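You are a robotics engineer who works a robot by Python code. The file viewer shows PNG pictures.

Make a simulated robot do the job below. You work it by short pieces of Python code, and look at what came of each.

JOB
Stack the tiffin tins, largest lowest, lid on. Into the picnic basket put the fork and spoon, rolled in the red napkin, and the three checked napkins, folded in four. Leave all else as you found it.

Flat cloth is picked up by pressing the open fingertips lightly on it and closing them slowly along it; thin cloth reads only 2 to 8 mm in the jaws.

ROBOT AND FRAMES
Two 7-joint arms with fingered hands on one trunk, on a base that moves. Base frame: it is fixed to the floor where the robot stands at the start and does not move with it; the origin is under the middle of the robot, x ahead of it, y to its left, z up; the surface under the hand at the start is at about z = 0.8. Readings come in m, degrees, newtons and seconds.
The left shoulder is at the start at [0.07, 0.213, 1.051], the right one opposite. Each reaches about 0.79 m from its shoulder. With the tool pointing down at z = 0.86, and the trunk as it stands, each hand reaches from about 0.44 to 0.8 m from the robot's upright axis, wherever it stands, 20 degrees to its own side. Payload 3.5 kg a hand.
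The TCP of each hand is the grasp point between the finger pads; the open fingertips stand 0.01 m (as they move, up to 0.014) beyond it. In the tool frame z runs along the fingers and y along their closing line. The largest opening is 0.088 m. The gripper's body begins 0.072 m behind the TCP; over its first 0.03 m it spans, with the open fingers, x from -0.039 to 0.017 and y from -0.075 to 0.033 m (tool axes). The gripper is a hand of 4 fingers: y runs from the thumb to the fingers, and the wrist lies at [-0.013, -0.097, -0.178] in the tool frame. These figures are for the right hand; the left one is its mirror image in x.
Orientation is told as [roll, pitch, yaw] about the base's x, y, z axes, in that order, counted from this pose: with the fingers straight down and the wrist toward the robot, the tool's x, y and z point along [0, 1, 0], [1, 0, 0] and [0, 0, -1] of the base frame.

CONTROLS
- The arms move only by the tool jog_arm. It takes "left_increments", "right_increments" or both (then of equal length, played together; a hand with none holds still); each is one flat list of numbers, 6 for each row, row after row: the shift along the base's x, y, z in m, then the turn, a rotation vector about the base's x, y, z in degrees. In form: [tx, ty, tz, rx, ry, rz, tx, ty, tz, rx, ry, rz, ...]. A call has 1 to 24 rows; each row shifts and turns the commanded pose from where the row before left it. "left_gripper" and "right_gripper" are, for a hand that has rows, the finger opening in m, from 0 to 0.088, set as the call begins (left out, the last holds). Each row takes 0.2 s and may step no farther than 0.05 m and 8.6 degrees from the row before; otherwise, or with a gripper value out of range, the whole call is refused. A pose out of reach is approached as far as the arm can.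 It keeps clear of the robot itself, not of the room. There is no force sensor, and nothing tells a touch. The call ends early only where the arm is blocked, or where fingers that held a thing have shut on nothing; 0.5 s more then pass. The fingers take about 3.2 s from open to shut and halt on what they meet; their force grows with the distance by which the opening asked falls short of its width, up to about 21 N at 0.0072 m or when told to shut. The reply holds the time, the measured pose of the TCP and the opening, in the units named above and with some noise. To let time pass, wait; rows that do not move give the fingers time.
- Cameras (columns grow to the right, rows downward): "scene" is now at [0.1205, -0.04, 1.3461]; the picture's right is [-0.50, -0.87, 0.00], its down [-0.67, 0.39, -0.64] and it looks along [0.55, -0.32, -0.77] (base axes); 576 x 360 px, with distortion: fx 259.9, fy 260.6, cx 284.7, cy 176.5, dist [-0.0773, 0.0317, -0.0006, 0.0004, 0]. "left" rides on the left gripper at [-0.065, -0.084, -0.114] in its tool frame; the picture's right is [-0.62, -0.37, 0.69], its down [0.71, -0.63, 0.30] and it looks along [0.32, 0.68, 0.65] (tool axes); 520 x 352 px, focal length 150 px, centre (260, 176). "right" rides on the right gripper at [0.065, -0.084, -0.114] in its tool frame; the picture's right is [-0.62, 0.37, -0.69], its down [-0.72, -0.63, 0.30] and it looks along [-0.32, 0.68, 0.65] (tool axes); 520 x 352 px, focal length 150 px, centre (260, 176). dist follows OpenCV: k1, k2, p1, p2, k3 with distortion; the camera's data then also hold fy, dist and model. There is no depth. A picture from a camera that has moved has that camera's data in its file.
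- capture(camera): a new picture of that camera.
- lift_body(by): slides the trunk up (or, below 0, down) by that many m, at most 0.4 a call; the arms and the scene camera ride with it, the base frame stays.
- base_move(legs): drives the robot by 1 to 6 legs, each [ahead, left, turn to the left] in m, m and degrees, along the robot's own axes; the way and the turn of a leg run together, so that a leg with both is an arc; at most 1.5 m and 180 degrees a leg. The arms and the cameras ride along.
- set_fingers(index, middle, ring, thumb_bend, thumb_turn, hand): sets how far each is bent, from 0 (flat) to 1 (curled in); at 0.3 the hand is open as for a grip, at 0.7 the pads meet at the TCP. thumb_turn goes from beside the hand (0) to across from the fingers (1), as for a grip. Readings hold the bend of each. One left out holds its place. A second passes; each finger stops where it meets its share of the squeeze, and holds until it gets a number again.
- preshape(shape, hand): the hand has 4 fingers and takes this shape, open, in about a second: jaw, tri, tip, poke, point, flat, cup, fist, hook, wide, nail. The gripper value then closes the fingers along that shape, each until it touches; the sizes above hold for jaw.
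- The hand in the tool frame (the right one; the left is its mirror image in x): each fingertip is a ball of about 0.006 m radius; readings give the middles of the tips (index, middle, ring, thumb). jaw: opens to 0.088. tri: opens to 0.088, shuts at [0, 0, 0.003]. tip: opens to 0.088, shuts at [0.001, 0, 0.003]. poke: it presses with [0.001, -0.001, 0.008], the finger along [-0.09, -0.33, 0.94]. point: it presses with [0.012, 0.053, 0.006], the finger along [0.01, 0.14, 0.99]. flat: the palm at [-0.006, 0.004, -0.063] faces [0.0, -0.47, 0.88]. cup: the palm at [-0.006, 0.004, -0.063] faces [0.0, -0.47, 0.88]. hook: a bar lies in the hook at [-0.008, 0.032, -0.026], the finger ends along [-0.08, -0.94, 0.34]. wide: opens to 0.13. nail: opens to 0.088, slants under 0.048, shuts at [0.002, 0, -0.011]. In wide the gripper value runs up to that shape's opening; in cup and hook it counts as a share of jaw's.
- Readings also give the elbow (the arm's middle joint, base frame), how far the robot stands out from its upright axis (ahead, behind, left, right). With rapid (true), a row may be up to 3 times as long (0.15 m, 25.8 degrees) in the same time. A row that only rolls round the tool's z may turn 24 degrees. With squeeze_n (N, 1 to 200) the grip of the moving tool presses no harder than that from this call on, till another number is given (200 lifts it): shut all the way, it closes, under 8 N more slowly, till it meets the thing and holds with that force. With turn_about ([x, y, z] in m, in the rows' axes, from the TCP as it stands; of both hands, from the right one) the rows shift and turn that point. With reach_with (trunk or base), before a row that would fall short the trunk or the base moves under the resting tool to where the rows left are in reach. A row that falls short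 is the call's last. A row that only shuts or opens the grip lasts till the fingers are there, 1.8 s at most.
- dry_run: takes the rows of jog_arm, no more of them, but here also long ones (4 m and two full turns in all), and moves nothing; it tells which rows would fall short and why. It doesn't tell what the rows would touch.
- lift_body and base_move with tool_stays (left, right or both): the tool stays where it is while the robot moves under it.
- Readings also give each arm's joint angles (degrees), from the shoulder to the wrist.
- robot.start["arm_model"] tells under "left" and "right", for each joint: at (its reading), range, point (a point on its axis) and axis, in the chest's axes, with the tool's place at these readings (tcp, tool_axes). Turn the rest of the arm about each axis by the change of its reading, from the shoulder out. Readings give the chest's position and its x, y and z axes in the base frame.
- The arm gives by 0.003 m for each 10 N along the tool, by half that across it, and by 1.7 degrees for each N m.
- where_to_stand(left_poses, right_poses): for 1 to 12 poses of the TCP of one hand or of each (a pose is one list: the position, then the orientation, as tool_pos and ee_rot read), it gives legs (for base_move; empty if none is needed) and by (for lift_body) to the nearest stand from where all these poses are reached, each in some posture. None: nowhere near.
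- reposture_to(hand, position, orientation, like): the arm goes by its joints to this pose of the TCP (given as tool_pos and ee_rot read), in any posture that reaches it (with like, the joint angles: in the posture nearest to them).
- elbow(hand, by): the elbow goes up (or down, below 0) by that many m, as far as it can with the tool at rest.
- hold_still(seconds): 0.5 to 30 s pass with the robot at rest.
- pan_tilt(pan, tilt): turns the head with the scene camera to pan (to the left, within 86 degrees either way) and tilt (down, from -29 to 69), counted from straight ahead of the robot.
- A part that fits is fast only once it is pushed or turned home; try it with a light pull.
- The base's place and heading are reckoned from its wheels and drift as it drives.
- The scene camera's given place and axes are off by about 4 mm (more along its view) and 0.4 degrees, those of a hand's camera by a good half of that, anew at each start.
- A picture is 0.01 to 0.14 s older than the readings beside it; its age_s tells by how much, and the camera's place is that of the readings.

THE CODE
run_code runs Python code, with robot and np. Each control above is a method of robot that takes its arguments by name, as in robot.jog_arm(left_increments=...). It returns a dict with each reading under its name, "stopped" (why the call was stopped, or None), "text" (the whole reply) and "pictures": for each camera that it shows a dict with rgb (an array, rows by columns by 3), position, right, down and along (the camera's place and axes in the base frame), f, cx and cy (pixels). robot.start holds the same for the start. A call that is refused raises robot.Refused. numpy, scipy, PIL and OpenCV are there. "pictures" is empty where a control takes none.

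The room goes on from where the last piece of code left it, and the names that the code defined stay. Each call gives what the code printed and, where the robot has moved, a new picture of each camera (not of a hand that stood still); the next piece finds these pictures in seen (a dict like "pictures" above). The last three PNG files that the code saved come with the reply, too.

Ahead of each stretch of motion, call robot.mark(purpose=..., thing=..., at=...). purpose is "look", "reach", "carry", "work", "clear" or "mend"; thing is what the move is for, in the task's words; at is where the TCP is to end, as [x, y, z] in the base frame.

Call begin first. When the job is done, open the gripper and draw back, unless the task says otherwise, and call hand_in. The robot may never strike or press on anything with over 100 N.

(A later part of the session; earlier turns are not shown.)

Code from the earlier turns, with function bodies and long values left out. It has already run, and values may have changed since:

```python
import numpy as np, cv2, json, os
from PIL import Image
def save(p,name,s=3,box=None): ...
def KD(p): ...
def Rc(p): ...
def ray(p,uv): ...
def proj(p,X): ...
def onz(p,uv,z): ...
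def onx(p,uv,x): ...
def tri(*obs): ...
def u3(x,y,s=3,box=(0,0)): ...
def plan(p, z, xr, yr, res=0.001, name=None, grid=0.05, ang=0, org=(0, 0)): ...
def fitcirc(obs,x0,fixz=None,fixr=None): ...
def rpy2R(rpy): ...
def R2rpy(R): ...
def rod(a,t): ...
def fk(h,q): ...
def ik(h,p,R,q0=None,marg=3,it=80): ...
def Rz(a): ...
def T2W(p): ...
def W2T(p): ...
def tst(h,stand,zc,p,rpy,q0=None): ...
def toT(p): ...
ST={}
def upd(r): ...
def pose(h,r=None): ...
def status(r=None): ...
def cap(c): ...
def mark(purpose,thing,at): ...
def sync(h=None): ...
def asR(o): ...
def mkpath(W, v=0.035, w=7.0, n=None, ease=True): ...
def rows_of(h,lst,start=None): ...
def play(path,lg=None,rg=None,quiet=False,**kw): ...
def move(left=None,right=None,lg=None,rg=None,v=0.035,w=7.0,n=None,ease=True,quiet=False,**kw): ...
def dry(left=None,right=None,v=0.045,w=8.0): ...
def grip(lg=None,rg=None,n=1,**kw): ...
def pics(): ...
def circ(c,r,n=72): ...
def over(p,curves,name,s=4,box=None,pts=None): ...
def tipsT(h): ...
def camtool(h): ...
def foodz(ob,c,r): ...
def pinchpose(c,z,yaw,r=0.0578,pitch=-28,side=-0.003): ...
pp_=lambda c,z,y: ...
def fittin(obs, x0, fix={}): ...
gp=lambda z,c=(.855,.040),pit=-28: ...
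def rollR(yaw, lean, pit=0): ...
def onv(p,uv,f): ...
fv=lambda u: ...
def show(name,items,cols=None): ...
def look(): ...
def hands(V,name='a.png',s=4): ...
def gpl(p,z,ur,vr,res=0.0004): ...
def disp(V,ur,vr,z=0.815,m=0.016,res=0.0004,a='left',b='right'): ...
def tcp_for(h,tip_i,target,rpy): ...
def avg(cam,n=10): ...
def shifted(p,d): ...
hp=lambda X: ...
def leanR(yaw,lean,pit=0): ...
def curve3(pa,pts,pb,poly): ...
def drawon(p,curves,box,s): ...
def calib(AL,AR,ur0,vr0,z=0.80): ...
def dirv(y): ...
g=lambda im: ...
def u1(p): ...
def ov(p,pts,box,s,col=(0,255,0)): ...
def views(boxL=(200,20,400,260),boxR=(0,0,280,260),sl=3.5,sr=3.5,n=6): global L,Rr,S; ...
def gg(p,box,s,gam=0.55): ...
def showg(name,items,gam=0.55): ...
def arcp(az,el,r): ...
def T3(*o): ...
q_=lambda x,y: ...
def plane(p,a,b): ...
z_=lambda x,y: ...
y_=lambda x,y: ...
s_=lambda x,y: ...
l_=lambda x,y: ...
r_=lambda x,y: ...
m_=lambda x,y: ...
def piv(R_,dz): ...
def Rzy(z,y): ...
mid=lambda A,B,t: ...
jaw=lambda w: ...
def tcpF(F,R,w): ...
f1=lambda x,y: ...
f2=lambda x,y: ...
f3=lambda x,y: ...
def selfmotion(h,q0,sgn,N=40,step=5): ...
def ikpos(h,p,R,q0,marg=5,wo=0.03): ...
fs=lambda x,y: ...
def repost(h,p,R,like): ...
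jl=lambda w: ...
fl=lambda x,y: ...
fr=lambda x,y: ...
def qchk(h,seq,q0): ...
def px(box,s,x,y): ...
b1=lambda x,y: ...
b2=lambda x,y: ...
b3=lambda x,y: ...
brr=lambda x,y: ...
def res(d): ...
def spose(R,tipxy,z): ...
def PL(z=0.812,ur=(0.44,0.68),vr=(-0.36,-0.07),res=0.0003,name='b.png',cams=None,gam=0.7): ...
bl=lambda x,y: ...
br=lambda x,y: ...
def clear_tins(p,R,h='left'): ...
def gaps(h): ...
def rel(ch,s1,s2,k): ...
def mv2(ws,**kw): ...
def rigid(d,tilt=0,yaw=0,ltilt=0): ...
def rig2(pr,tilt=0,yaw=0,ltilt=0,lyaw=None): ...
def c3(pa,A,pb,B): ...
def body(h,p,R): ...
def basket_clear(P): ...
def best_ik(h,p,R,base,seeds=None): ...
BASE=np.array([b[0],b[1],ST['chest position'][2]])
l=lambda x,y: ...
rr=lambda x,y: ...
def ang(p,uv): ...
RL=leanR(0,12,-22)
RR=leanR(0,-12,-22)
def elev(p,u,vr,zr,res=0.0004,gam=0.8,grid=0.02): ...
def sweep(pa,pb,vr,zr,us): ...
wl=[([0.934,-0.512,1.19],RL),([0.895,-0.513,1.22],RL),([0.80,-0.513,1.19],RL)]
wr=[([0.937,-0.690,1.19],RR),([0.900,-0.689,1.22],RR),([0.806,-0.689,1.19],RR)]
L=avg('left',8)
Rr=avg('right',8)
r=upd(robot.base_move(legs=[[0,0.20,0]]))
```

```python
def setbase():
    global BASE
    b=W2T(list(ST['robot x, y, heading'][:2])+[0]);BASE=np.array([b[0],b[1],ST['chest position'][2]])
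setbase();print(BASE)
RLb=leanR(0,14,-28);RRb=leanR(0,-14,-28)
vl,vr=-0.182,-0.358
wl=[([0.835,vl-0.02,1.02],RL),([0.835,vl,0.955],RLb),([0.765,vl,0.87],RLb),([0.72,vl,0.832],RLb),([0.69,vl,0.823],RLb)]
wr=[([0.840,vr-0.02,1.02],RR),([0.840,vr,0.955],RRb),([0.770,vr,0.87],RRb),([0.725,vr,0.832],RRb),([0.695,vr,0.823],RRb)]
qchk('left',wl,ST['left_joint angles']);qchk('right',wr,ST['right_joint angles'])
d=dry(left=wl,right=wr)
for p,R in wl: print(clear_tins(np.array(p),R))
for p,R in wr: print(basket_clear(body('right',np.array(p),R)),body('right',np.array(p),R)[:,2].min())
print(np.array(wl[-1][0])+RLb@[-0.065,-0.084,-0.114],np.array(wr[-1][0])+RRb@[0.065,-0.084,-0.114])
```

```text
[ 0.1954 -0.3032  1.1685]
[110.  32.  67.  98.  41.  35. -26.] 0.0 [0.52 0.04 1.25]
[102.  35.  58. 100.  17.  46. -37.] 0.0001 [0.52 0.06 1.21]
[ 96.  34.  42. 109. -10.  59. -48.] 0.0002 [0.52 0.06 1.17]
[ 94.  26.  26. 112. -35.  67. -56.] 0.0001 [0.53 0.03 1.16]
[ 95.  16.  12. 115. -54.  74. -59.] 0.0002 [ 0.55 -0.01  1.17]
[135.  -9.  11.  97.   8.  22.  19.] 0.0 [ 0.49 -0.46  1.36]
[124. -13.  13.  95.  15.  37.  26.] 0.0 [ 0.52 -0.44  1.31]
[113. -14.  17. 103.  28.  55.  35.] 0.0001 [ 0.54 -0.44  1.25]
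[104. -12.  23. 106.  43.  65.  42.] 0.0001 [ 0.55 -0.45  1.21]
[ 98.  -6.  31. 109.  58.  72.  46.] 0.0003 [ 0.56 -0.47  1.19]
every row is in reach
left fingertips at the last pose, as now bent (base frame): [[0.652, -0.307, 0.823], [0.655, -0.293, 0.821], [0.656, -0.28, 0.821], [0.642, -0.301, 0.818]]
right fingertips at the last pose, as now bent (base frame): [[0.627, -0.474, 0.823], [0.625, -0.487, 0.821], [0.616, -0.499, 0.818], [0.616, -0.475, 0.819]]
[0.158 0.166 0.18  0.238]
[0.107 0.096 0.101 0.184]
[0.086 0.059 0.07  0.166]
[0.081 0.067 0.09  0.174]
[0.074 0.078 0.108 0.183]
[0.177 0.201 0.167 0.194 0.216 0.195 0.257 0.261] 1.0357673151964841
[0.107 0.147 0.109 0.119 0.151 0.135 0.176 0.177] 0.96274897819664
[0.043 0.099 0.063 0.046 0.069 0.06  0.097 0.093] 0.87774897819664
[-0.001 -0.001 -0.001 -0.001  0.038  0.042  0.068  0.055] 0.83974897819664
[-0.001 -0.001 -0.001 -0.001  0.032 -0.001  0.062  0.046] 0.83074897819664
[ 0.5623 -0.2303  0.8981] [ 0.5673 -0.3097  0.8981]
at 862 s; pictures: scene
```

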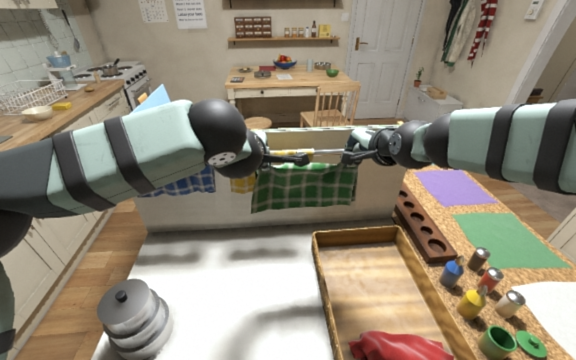

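```python
mark('carry','green checked napkin',wl[-1][0])
move(left=wl[:2],right=wr[:2],v=0.04)
L0=avg('left',4);R0p=avg('right',4)
move(left=wl[2:],right=wr[2:],v=0.018)
L=avg('left',8);Rr=avg('right',8);S=avg('scene',6)
showg('a.png',[(L,(200,20,520,320),3),(Rr,(0,20,320,320),3)],0.8)
showg('b.png',[(L0,None,1.8),(R0p,None,1.8)],0.8)
```

```text
left rows 8 at [ 0.836  -0.1829  0.9546] [-15.9 -27.    7.2] w 0.0038 err [ 1.  -0.9 -0.4] 0.2 t 865.0
right rows 8 at [ 0.8409 -0.3594  0.9549] [ 15.9 -27.1  -7.4] w 0.0046 err [ 0.9 -1.4 -0.1] 0.1 t 865.0
left rows 13 at [ 0.6907 -0.1829  0.8227] [-15.8 -27.2   7.4] w 0.0028 err [ 0.7 -0.9 -0.3] 0.1 t 868.8
right rows 13 at [ 0.6959 -0.3602  0.8227] [ 15.8 -27.   -7.2] w 0.0046 err [ 0.9 -2.2 -0.3] 0.2 t 868.8
at 869 s; pictures: scene, right, left, a.png, b.png
```

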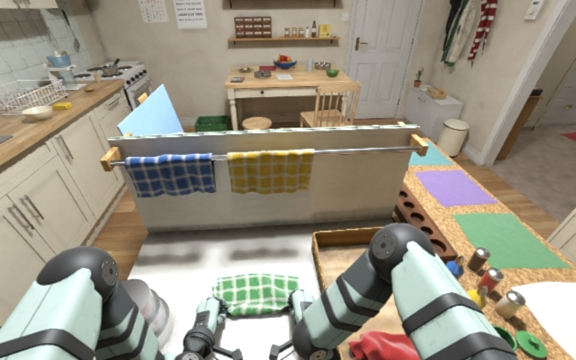

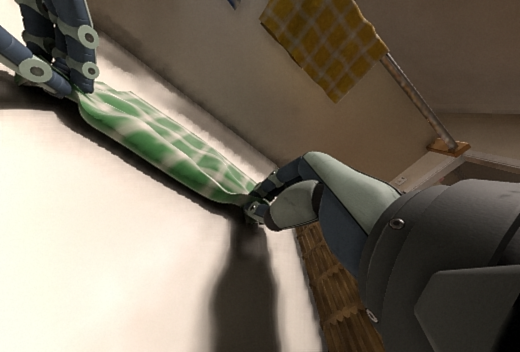

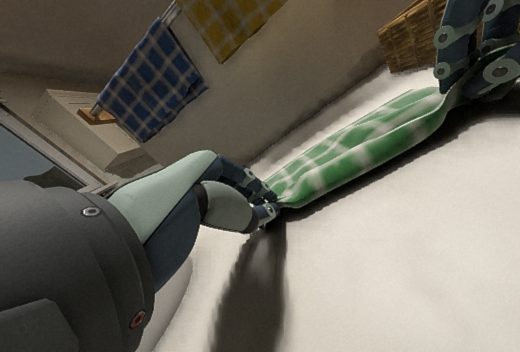

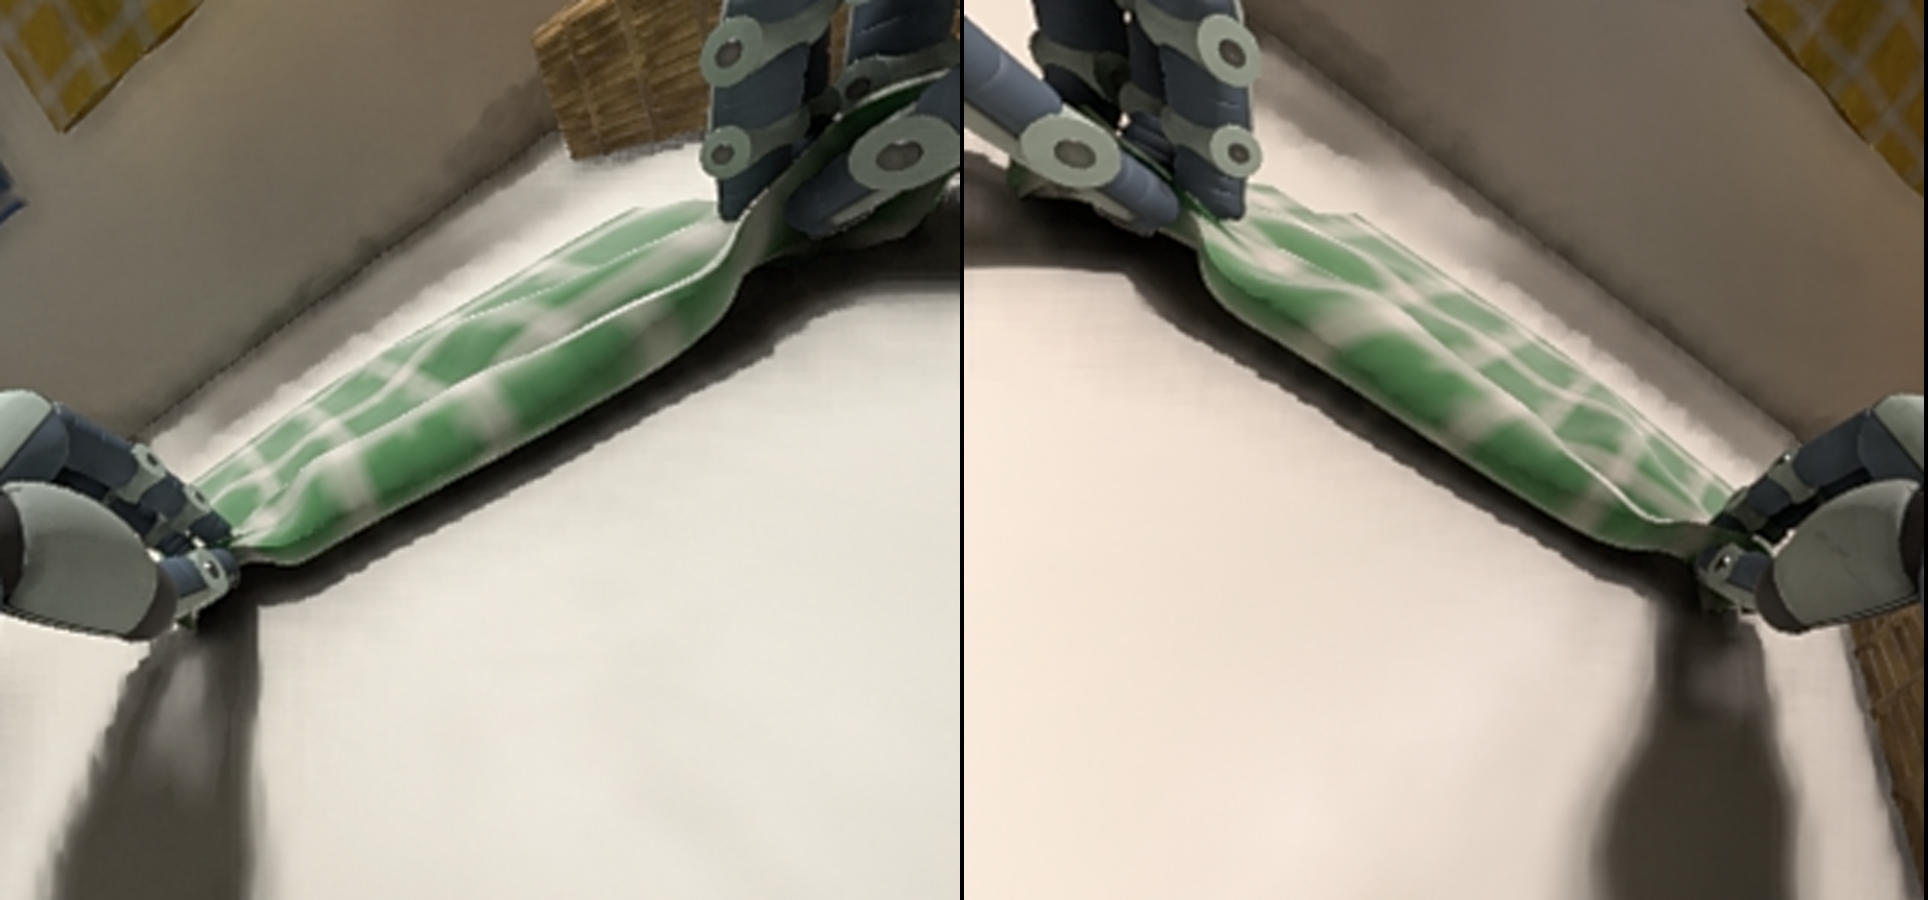

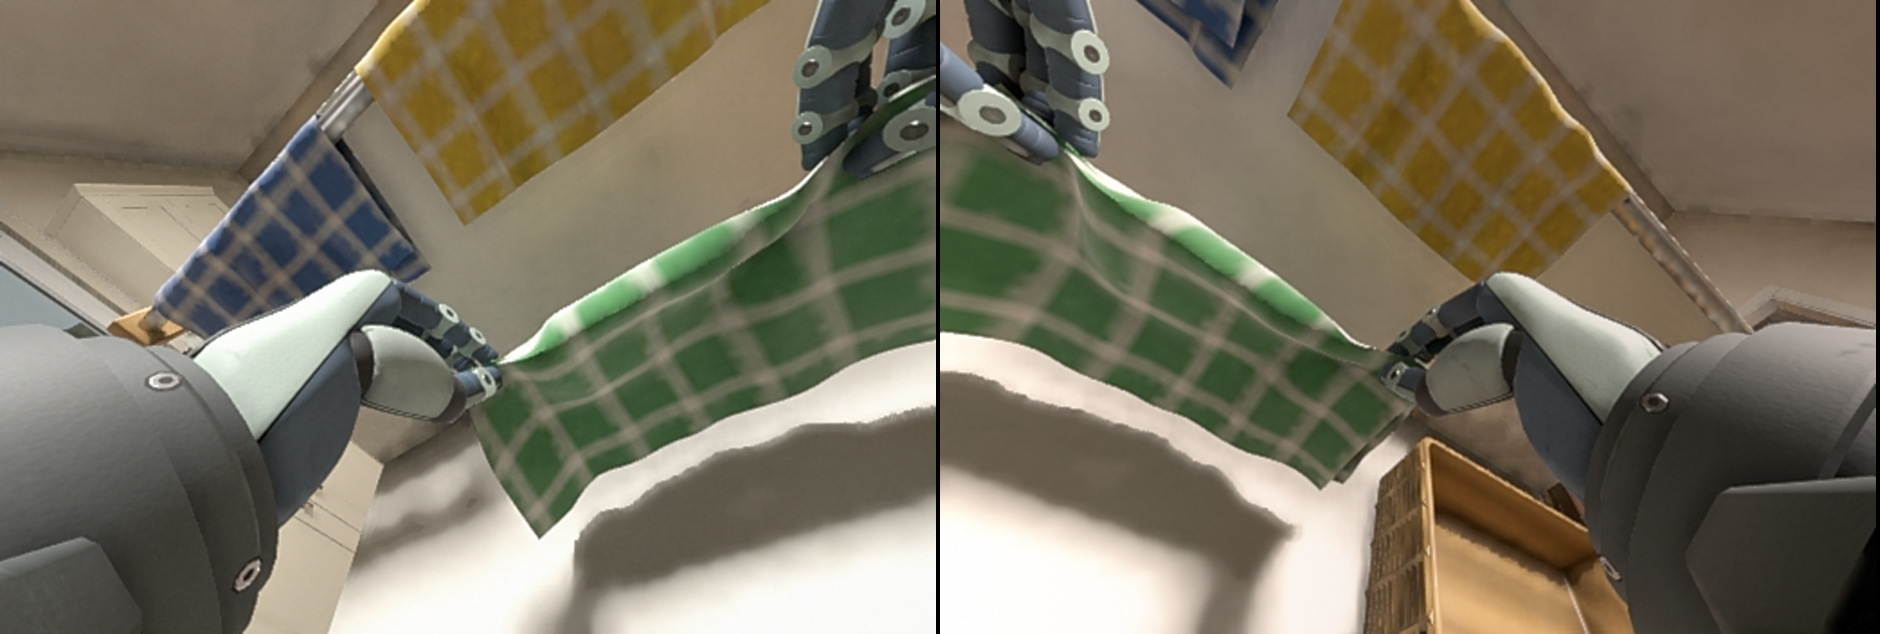

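```python
S=avg('scene',14)
im=plan(u1(S),0.806,(0.62,0.90),(-0.46,-0.10),0.0004,'a.png',grid=0.04)
```

```text
at 869 s; pictures: a.png
```

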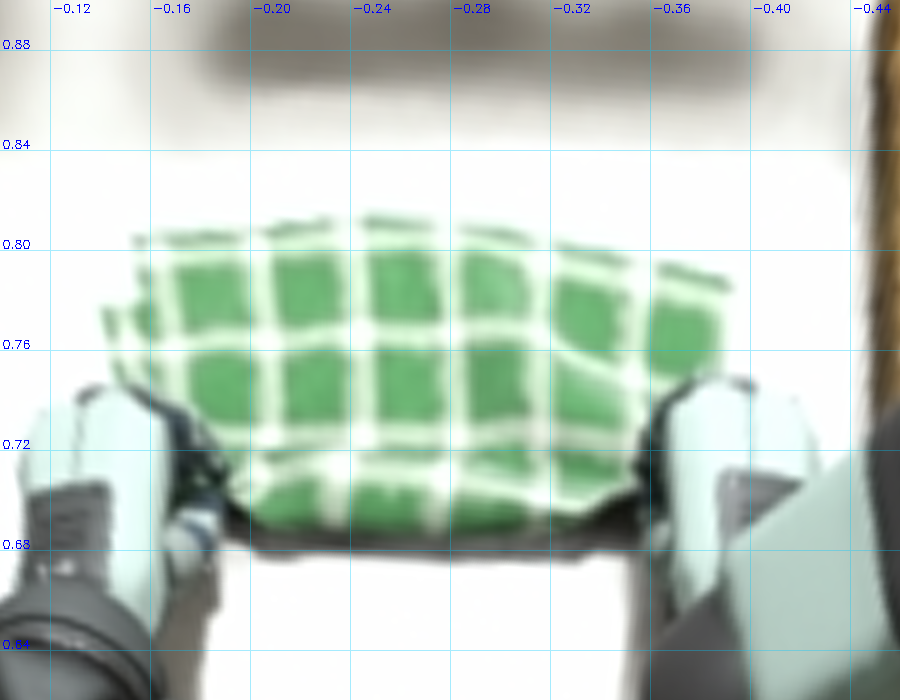

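```python
mark('clear','green checked napkin',[0.67,-0.16,0.93])
move(left=[([0.688,vl,0.828],RLb)],right=[([0.693,vr,0.828],RRb)],lg=0.03,rg=0.03,n=4,ease=False)
RLc=leanR(-10,14,-14)
R90=leanR(80,0,0)
qchk('right',[([0.68,-0.36,0.87],RRb),([0.70,-0.35,0.92],leanR(35,-8,-12)),([0.74,-0.30,0.92],R90),([0.74,-0.27,0.81],leanR(88,0,0))],ST['right_joint angles'])
qchk('left',[([0.675,-0.18,0.87],RLb),([0.72,-0.16,0.97],RLc),([0.76,-0.12,1.05],RLc)],ST['left_joint angles'])
L=avg('left',6);Rr=avg('right',6)
showg('a.png',[(L,(200,20,520,320),3),(Rr,(0,20,320,320),3)],0.8)
```

```text
left rows 4 at [ 0.6889 -0.1825  0.8272] [-15.8 -27.2   7.4] w 0.0304 err [ 0.9 -0.5 -0.8] 0.1 t 870.1
right rows 4 at [ 0.6936 -0.3598  0.8274] [ 15.8 -27.   -7.3] w 0.0308 err [ 0.6 -1.8 -0.6] 0.1 t 870.1
[ 92.  15.  56. 118.  73.  79.  30.] 0.0002 [ 0.55 -0.57  1.16]
[130.  -5.   1. 113. -32.  24. -28.] 0.0001 [ 0.51 -0.49  1.34]
[118. -10.  -1.  74. -44. -22. -45.] 0.0 [ 0.53 -0.46  1.28]
[ 96. -12.  -0.  52. -42. -26. -51.] 0.0 [ 0.55 -0.45  1.17]
[105.  12.   6. 125. -60.  77. -58.] 0.0003 [ 0.55 -0.03  1.22]
[134.  34.  24. 122.   7.  28. -26.] 0.0 [0.46 0.07 1.33]
[145.  37.  23. 113.  12.   9. -26.] 0.0 [0.42 0.08 1.35]
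at 870 s; pictures: scene, right, left, a.png
```

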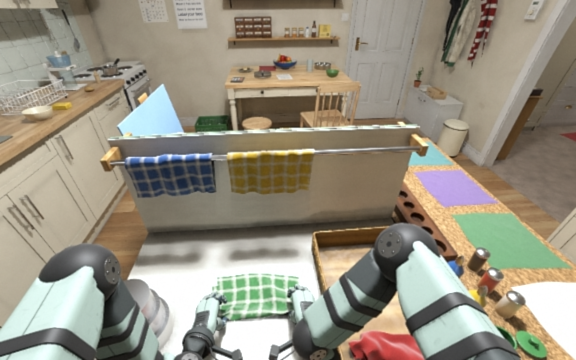

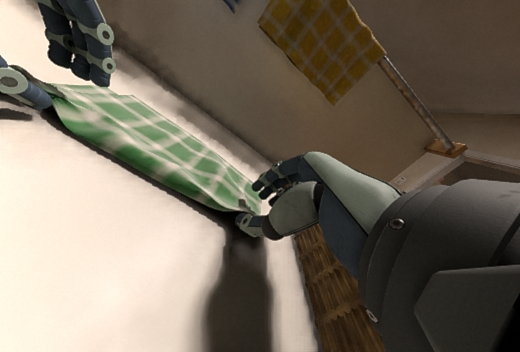

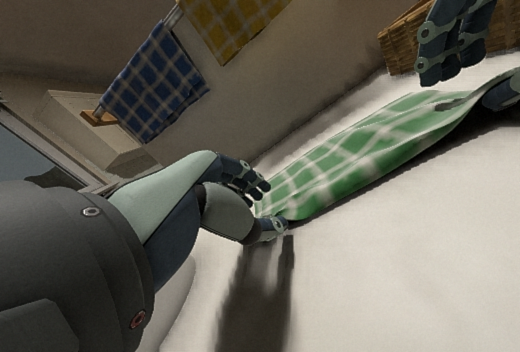

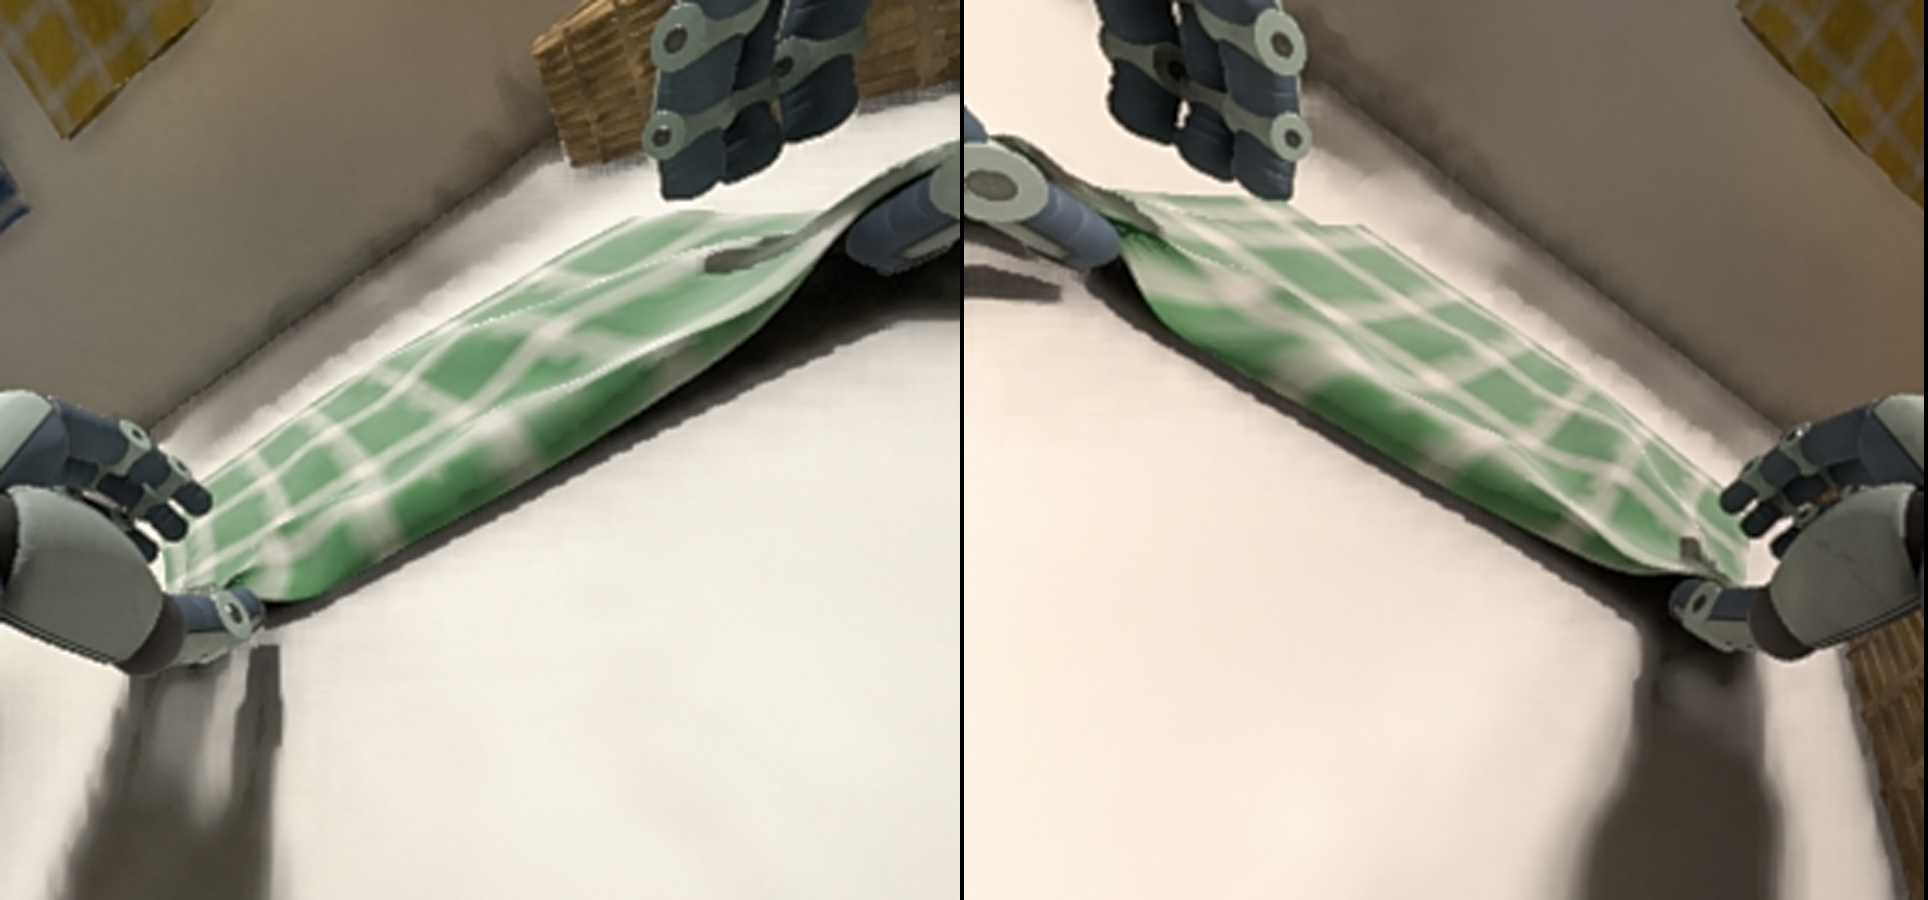

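```python
wl=[([0.668,-0.182,0.828],leanR(0,14,-18)),([0.668,-0.178,0.87],leanR(-4,14,-10)),([0.69,-0.165,0.94],leanR(-8,12,-10)),([0.73,-0.15,1.0],leanR(-10,12,-12))]
wr=[([0.673,-0.358,0.828],leanR(0,-14,-18)),([0.673,-0.355,0.87],leanR(8,-12,-10)),([0.71,-0.335,0.905],leanR(45,-6,-5)),([0.745,-0.30,0.90],leanR(80,0,0))]
qchk('left',wl,ST['left_joint angles']);qchk('right',wr,ST['right_joint angles'])
for p,R in wl: print(clear_tins(np.array(p),R))
for p,R in wr: print(body('right',np.array(p),R)[:,1].min(),body('right',np.array(p),R)[:,2].min())
for (a,Ra),(b,Rb) in zip(wl,wr): print(np.array(a)+Ra@[-0.065,-0.084,-0.114],np.array(b)+Rb@[0.065,-0.084,-0.114])
d=dry(left=wl,right=wr)
```

```text
[ 97.  34.  31. 122. -15.  64. -48.] 0.0001 [0.52 0.06 1.17]
[106.  42.  43. 125.  18.  47. -31.] 0.0 [0.49 0.09 1.21]
[119.  46.  46. 126.  29.  34. -28.] 0.0 [0.47 0.11 1.26]
[126.  48.  48. 119.  32.  22. -31.] 0.0002 [0.45 0.11 1.28]
[107.  -4.  28. 117.  37.  62.  30.] 0.0001 [ 0.55 -0.48  1.23]
[124.  -6.  18. 121.   6.  45.   9.] 0.0002 [ 0.52 -0.48  1.31]
[126.  -2.   7. 103. -26.   7. -34.] 0.0 [ 0.52 -0.5   1.32]
[114.  -7.   5.  72. -37. -24. -51.] 0.0 [ 0.54 -0.48  1.26]
[0.074 0.076 0.103 0.182]
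[0.075 0.06  0.09  0.165]
[0.073 0.082 0.119 0.165]
[0.097 0.121 0.152 0.179]
-0.44021775089331305 0.8475970768500183
-0.45365126414337975 0.899508044262995
-0.4624448047364992 0.9425519527184693
-0.4352064729663182 0.9450000000000001
[ 0.5529 -0.2251  0.9237] [ 0.5579 -0.3149  0.9237]
[ 0.563  -0.2102  0.9805] [ 0.5655 -0.3264  0.9791]
[ 0.5825 -0.1936  1.0491] [ 0.6059 -0.3633  1.0175]
[ 0.6181 -0.175   1.1055] [ 0.6664 -0.3714  1.014 ]
every row is in reach
left fingertips at the last pose, as now bent (base frame): [[0.71, -0.289, 1.002], [0.715, -0.276, 0.999], [0.72, -0.263, 0.999], [0.672, -0.271, 0.993]]
right fingertips at the last pose, as now bent (base frame): [[0.683, -0.407, 0.896], [0.696, -0.412, 0.896], [0.709, -0.417, 0.899], [0.673, -0.45, 0.897]]
at 870 s; pictures: scene
```

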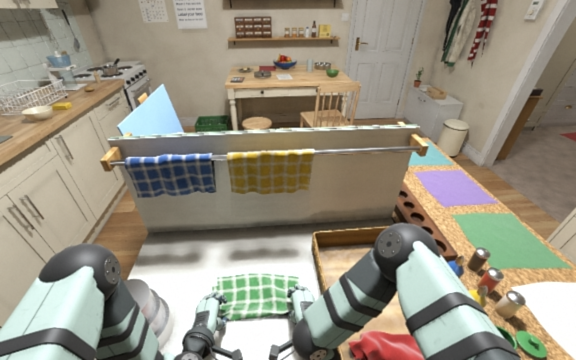

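```python
mark('reach','green checked napkin',wr[-1][0])
move(left=wl,right=wr,rg=0.05,v=0.025,w=8)
L=avg('left',8);Rr=avg('right',8);S=avg('scene',12)
ims=[plan(u1(p),0.806,(0.63,0.87),(-0.44,-0.10),0.00054,grid=0.04) for p in(S,L,Rr)]
Image.fromarray(np.hstack(ims)).save('a.png')
```

```text
left rows 14 at [ 0.7311 -0.151   0.9998] [-12.4 -11.7  -7.4] w 0.0304 err [ 1.1 -1.  -0.2] 0.1 t 874.1
right rows 14 at [ 0.7452 -0.301   0.8995] [ 0.2  0.  80. ] w 0.0486 err [ 0.2 -1.  -0.5] 0.2 t 874.1
at 874 s; pictures: scene, right, left, a.png
```

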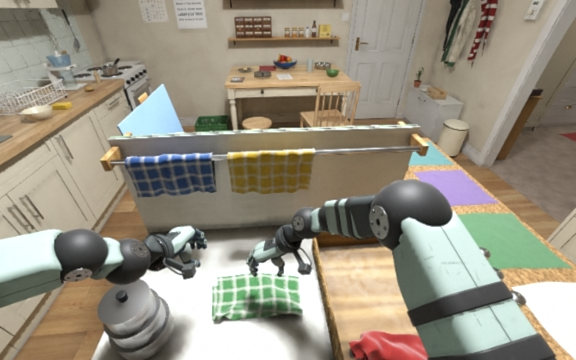

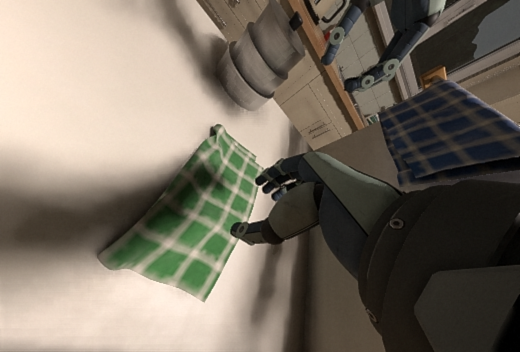

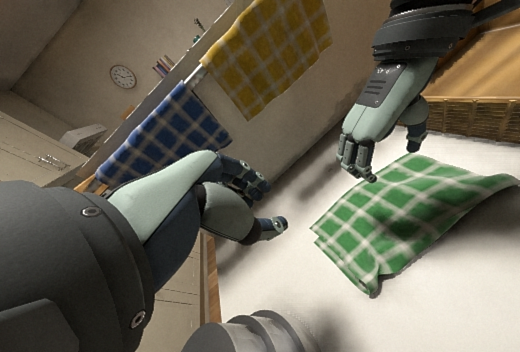

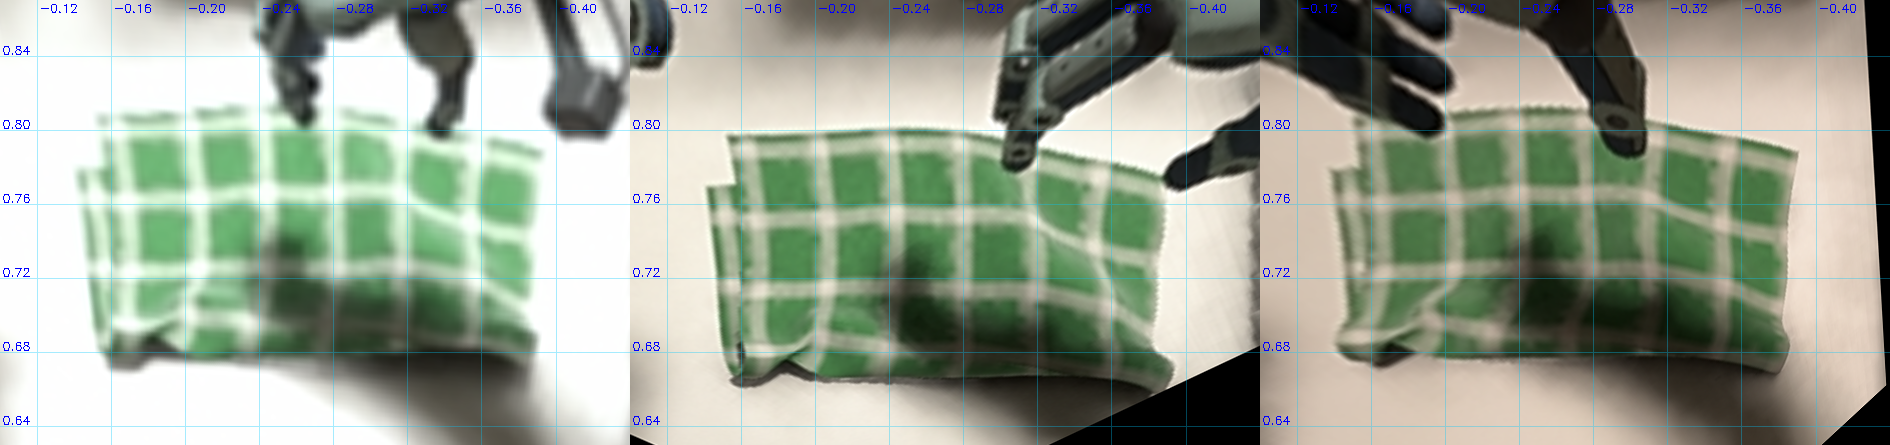

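```python
def tcp_for(h,i,P,R,w=None):
    t=np.array(ST[h+'_fingertips'][i]) if w is None else (jl(w) if h=='left' else jaw(w))[i]
    return np.array(P)-R@t
Rl=leanR(-10,8,-14)
a=tcp_for('left',3,[0.788,-0.168,0.8062],Rl);b=tcp_for('left',3,[0.764,-0.157,0.8068],Rl)
print(a,b,a+np.array(ST['left_fingertips'])@Rl.T)
qchk('left',[(a,Rl),(b,Rl)],ST['left_joint angles']);print(clear_tins(a,Rl),clear_tins(b,Rl))
mark('reach','green checked napkin',a)
move(left=[(a+[-0.004,0,0.03],Rl),(a+[0,0,0.008],Rl)],v=0.035)
move(left=[(a,Rl)],n=2,ease=False)
print(tipsT('left'))
L=avg('left',6);Rr=avg('right',6)
showg('a.png',[(L,(160,100,460,330),3),(Rr,(120,60,340,290),3)],0.8)
```

```text
[ 0.8087 -0.1708  0.8131] [ 0.7847 -0.1598  0.8137] [[ 0.8285 -0.1784  0.8158]
 [ 0.831  -0.1657  0.8139]
 [ 0.8325 -0.1513  0.8153]
 [ 0.788  -0.168   0.8062]]
[ 92.  30.  47.  87.   6.  28. -48.] 0.0001 [0.53 0.04 1.16]
[ 93.  34.  45.  94.   4.  31. -50.] 0.0 [0.52 0.06 1.16]
[0.076 0.052 0.031 0.141] [0.056 0.033 0.018 0.127]
left rows 7 at [ 0.8087 -0.1721  0.8203] [ -8.2 -13.7  -8.2] w 0.0304 err [-0.  -1.4 -0.8] 0.2 t 876.0
left rows 2 at [ 0.8096 -0.1718  0.814 ] [ -8.3 -13.8  -8.1] w 0.0308 err [ 1.  -1.1  0.9] 0.1 t 876.7
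[[ 0.8294 -0.1795  0.8167]
 [ 0.832  -0.1668  0.8148]
 [ 0.8335 -0.1524  0.8161]
 [ 0.789  -0.169   0.8071]]
at 877 s; pictures: scene, left, a.png
```

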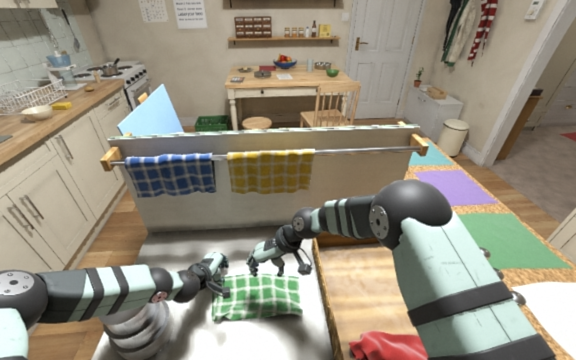

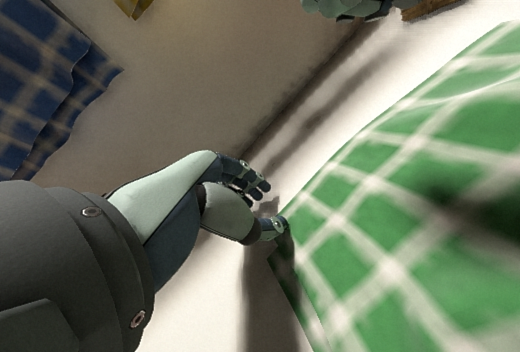

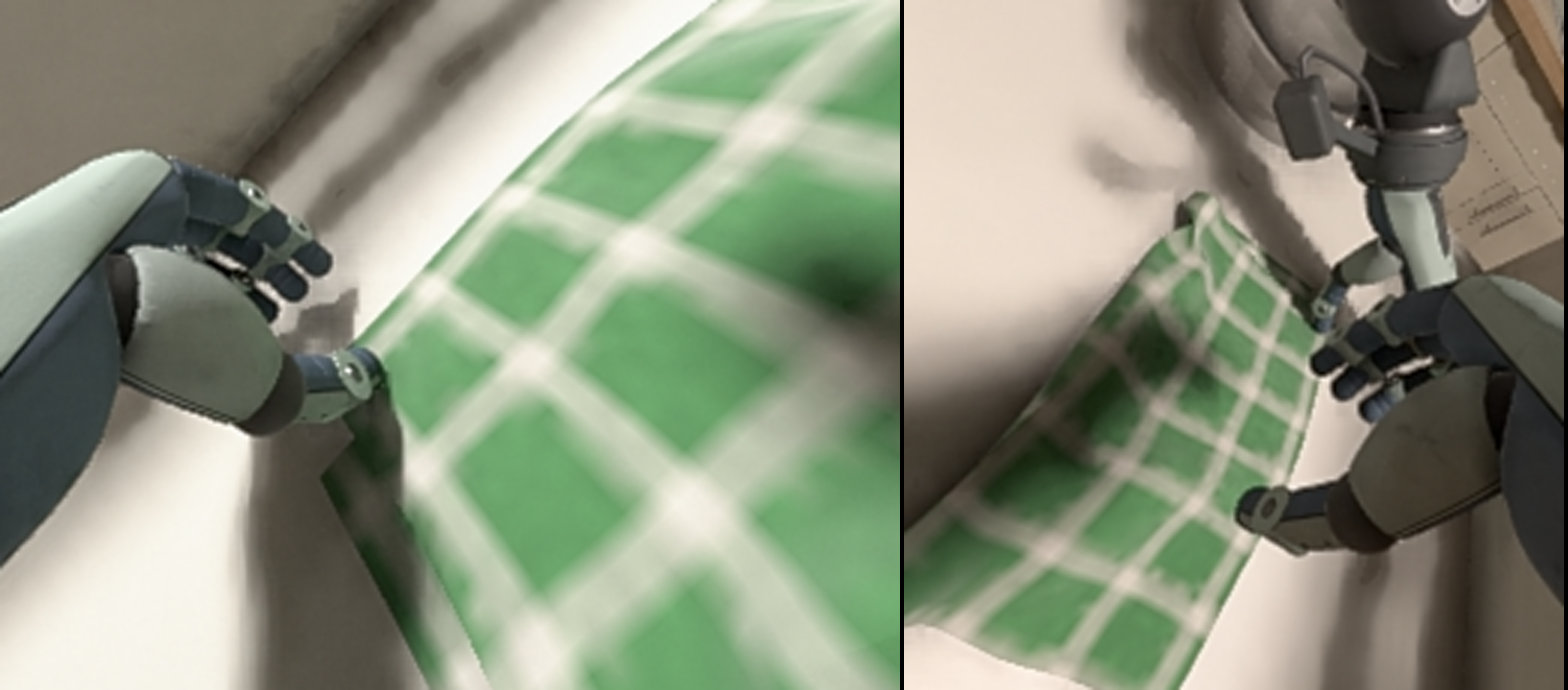

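```python
status()
for yw,ln,pt in((-10,8,-14),(0,4,-12),(5,2,-10),(0,0,-8),(8,6,-8)):
    R=leanR(yw,ln,pt);b=tcp_for('left',3,[0.764,-0.157,0.8068],R)
    print(yw,ln,pt,clear_tins(b,R),(b+np.array(ST['left_fingertips'])@R.T)[:,2].round(4),b+R@[-0.065,-0.084,-0.114]);qchk('left',[(b,R)],ST['left_joint angles'])
```

```text
t 876.7 stopped None base [ 0.1954 -0.3032] -0.1 zc 1.169
  left [ 0.8096 -0.1718  0.814 ] [ -8.3 -13.8  -8.1] w 0.0308 jaw q [93.9, 31.1, 44.5, 89.8, 5.0, 29.3, -47.5] elb [0.53 0.04 1.17]
  right [ 0.7451 -0.3013  0.8996] [ 0.1  0.  80. ] w 0.0486 jaw q [116.2, -6.5, 6.8, 75.6, -34.7, -22.9, -52.9] elb [ 0.54 -0.48  1.27]
-10 8 -14 [0.056 0.033 0.018 0.127] [0.8164 0.8145 0.8159 0.8068] [ 0.6683 -0.1918  0.9122]
[ 94.  33.  43.  94.   3.  31. -49.] 0.0 [0.52 0.06 1.17]
0 4 -12 [0.071 0.052 0.048 0.151] [0.8147 0.8137 0.8161 0.8068] [ 0.6792 -0.2149  0.9114]
[ 94.  29.  49.  94.  21.  40. -36.] 0.0 [0.53 0.04 1.17]
5 2 -10 [0.08  0.062 0.063 0.162] [0.8131 0.8126 0.8155 0.8068] [ 0.6884 -0.2253  0.9122]
[ 93.  27.  53.  92.  32.  41. -27.] 0.0001 [0.54 0.02 1.17]
0 0 -8 [0.079 0.063 0.061 0.159] [0.8114 0.8114 0.8148 0.8068] [ 0.6864 -0.2221  0.9127]
[ 95.  26.  50.  91.  30.  36. -32.] 0.0001 [0.54 0.02 1.17]
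8 6 -8 [0.077 0.057 0.057 0.159] [0.8119 0.8105 0.8124 0.8068] [ 0.6946 -0.2209  0.919 ]
[ 93.  28.  54.  91.  32.  38. -24.] 0.0001 [0.53 0.03 1.16]
at 877 s; pictures: none, as the robot has not moved
```

```python
Rl2=leanR(1,4,-12)
b=tcp_for('left',3,[0.764,-0.157,0.8063],Rl2)
mark('work','green checked napkin',b)
move(left=[(b,Rl2)],n=6,ease=False)
print(tipsT('left'))
L=avg('left',6);Rr=avg('right',6);S=avg('scene',10)
ims=[plan(u1(p),0.806,(0.63,0.87),(-0.44,-0.10),0.00054,grid=0.04) for p in(S,L,Rr)]
Image.fromarray(np.hstack(ims)).save('a.png')
showg('b.png',[(L,(160,100,460,330),3),(Rr,(120,60,340,290),3)],0.8)
```

```text
left rows 6 at [ 0.7864 -0.1567  0.8134] [ -4.1 -11.9   1.7] w 0.0322 err [ 1.3 -0.4  0.9] 0.2 t 878.3
[[ 0.8073 -0.1607  0.815 ]
 [ 0.8074 -0.1476  0.8141]
 [ 0.8063 -0.1333  0.8165]
 [ 0.7653 -0.1574  0.8072]]
at 878 s; pictures: scene, left, a.png, b.png
```

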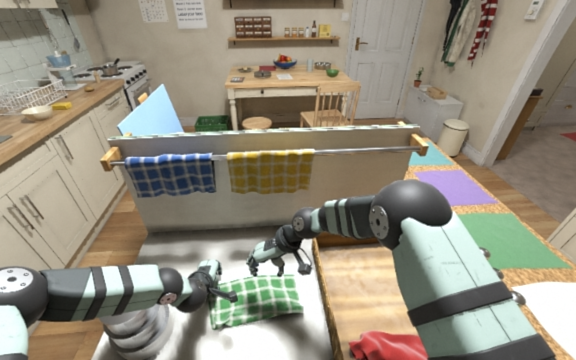

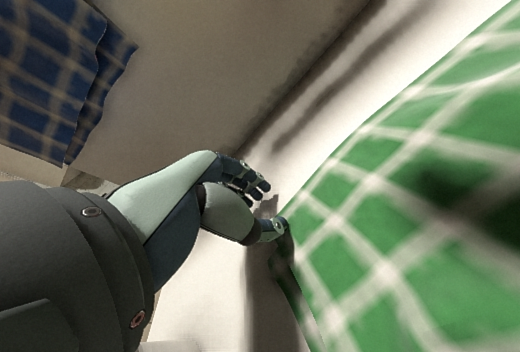

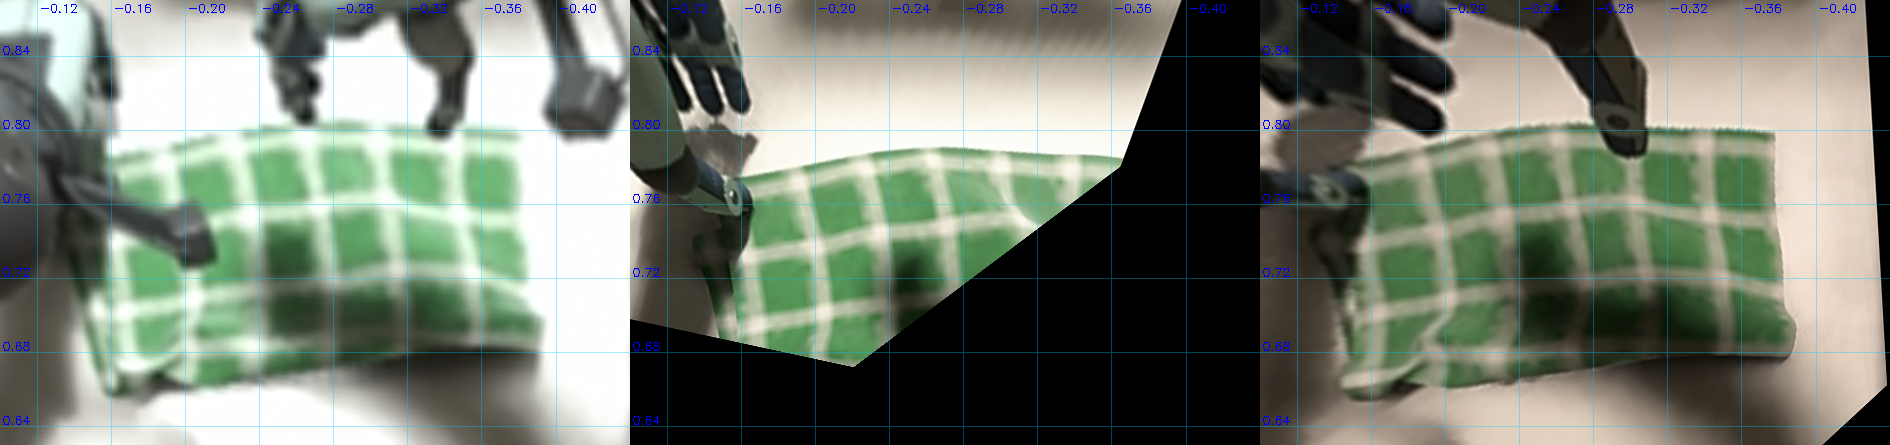

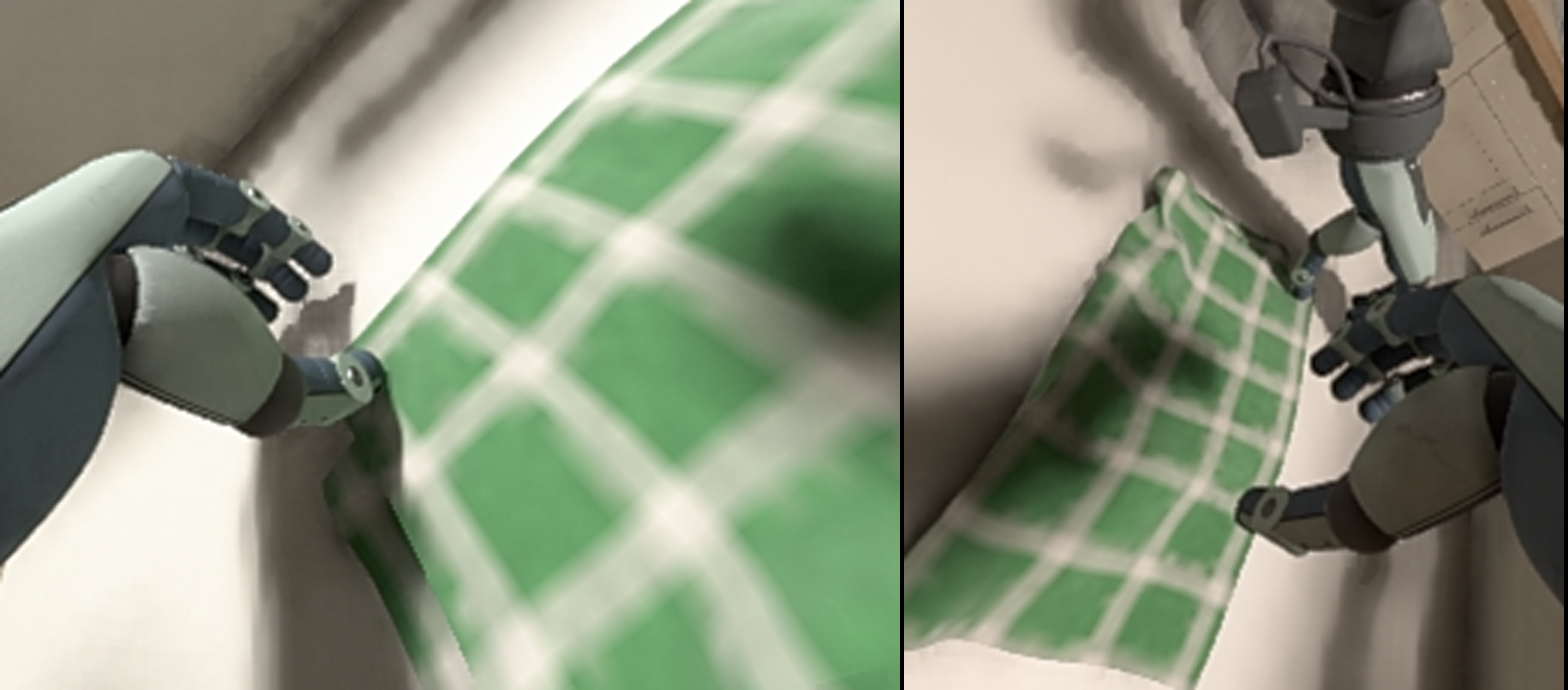

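```python
mark('clear','green checked napkin',[0.77,-0.14,0.97])
move(left=[(b+[0.002,0,0.03],Rl2),([0.775,-0.135,0.97],leanR(-5,8,-10))],v=0.03)
L=avg('left',8);Rr=avg('right',8);S=avg('scene',10)
ims=[plan(u1(p),0.806,(0.63,0.87),(-0.44,-0.10),0.00054,grid=0.04) for p in(S,L,Rr)]
Image.fromarray(np.hstack(ims)).save('a.png')
showg('b.png',[(L,(260,130,520,352),3.5),(Rr,(80,100,300,320),3.5)],0.8)
```

```text
left rows 7 at [ 0.7753 -0.1351  0.9695] [ -8.2 -10.2  -3.3] w 0.0308 err [ 0.3 -0.1 -0.5] 0.4 t 880.1
at 880 s; pictures: scene, left, a.png, b.png
```

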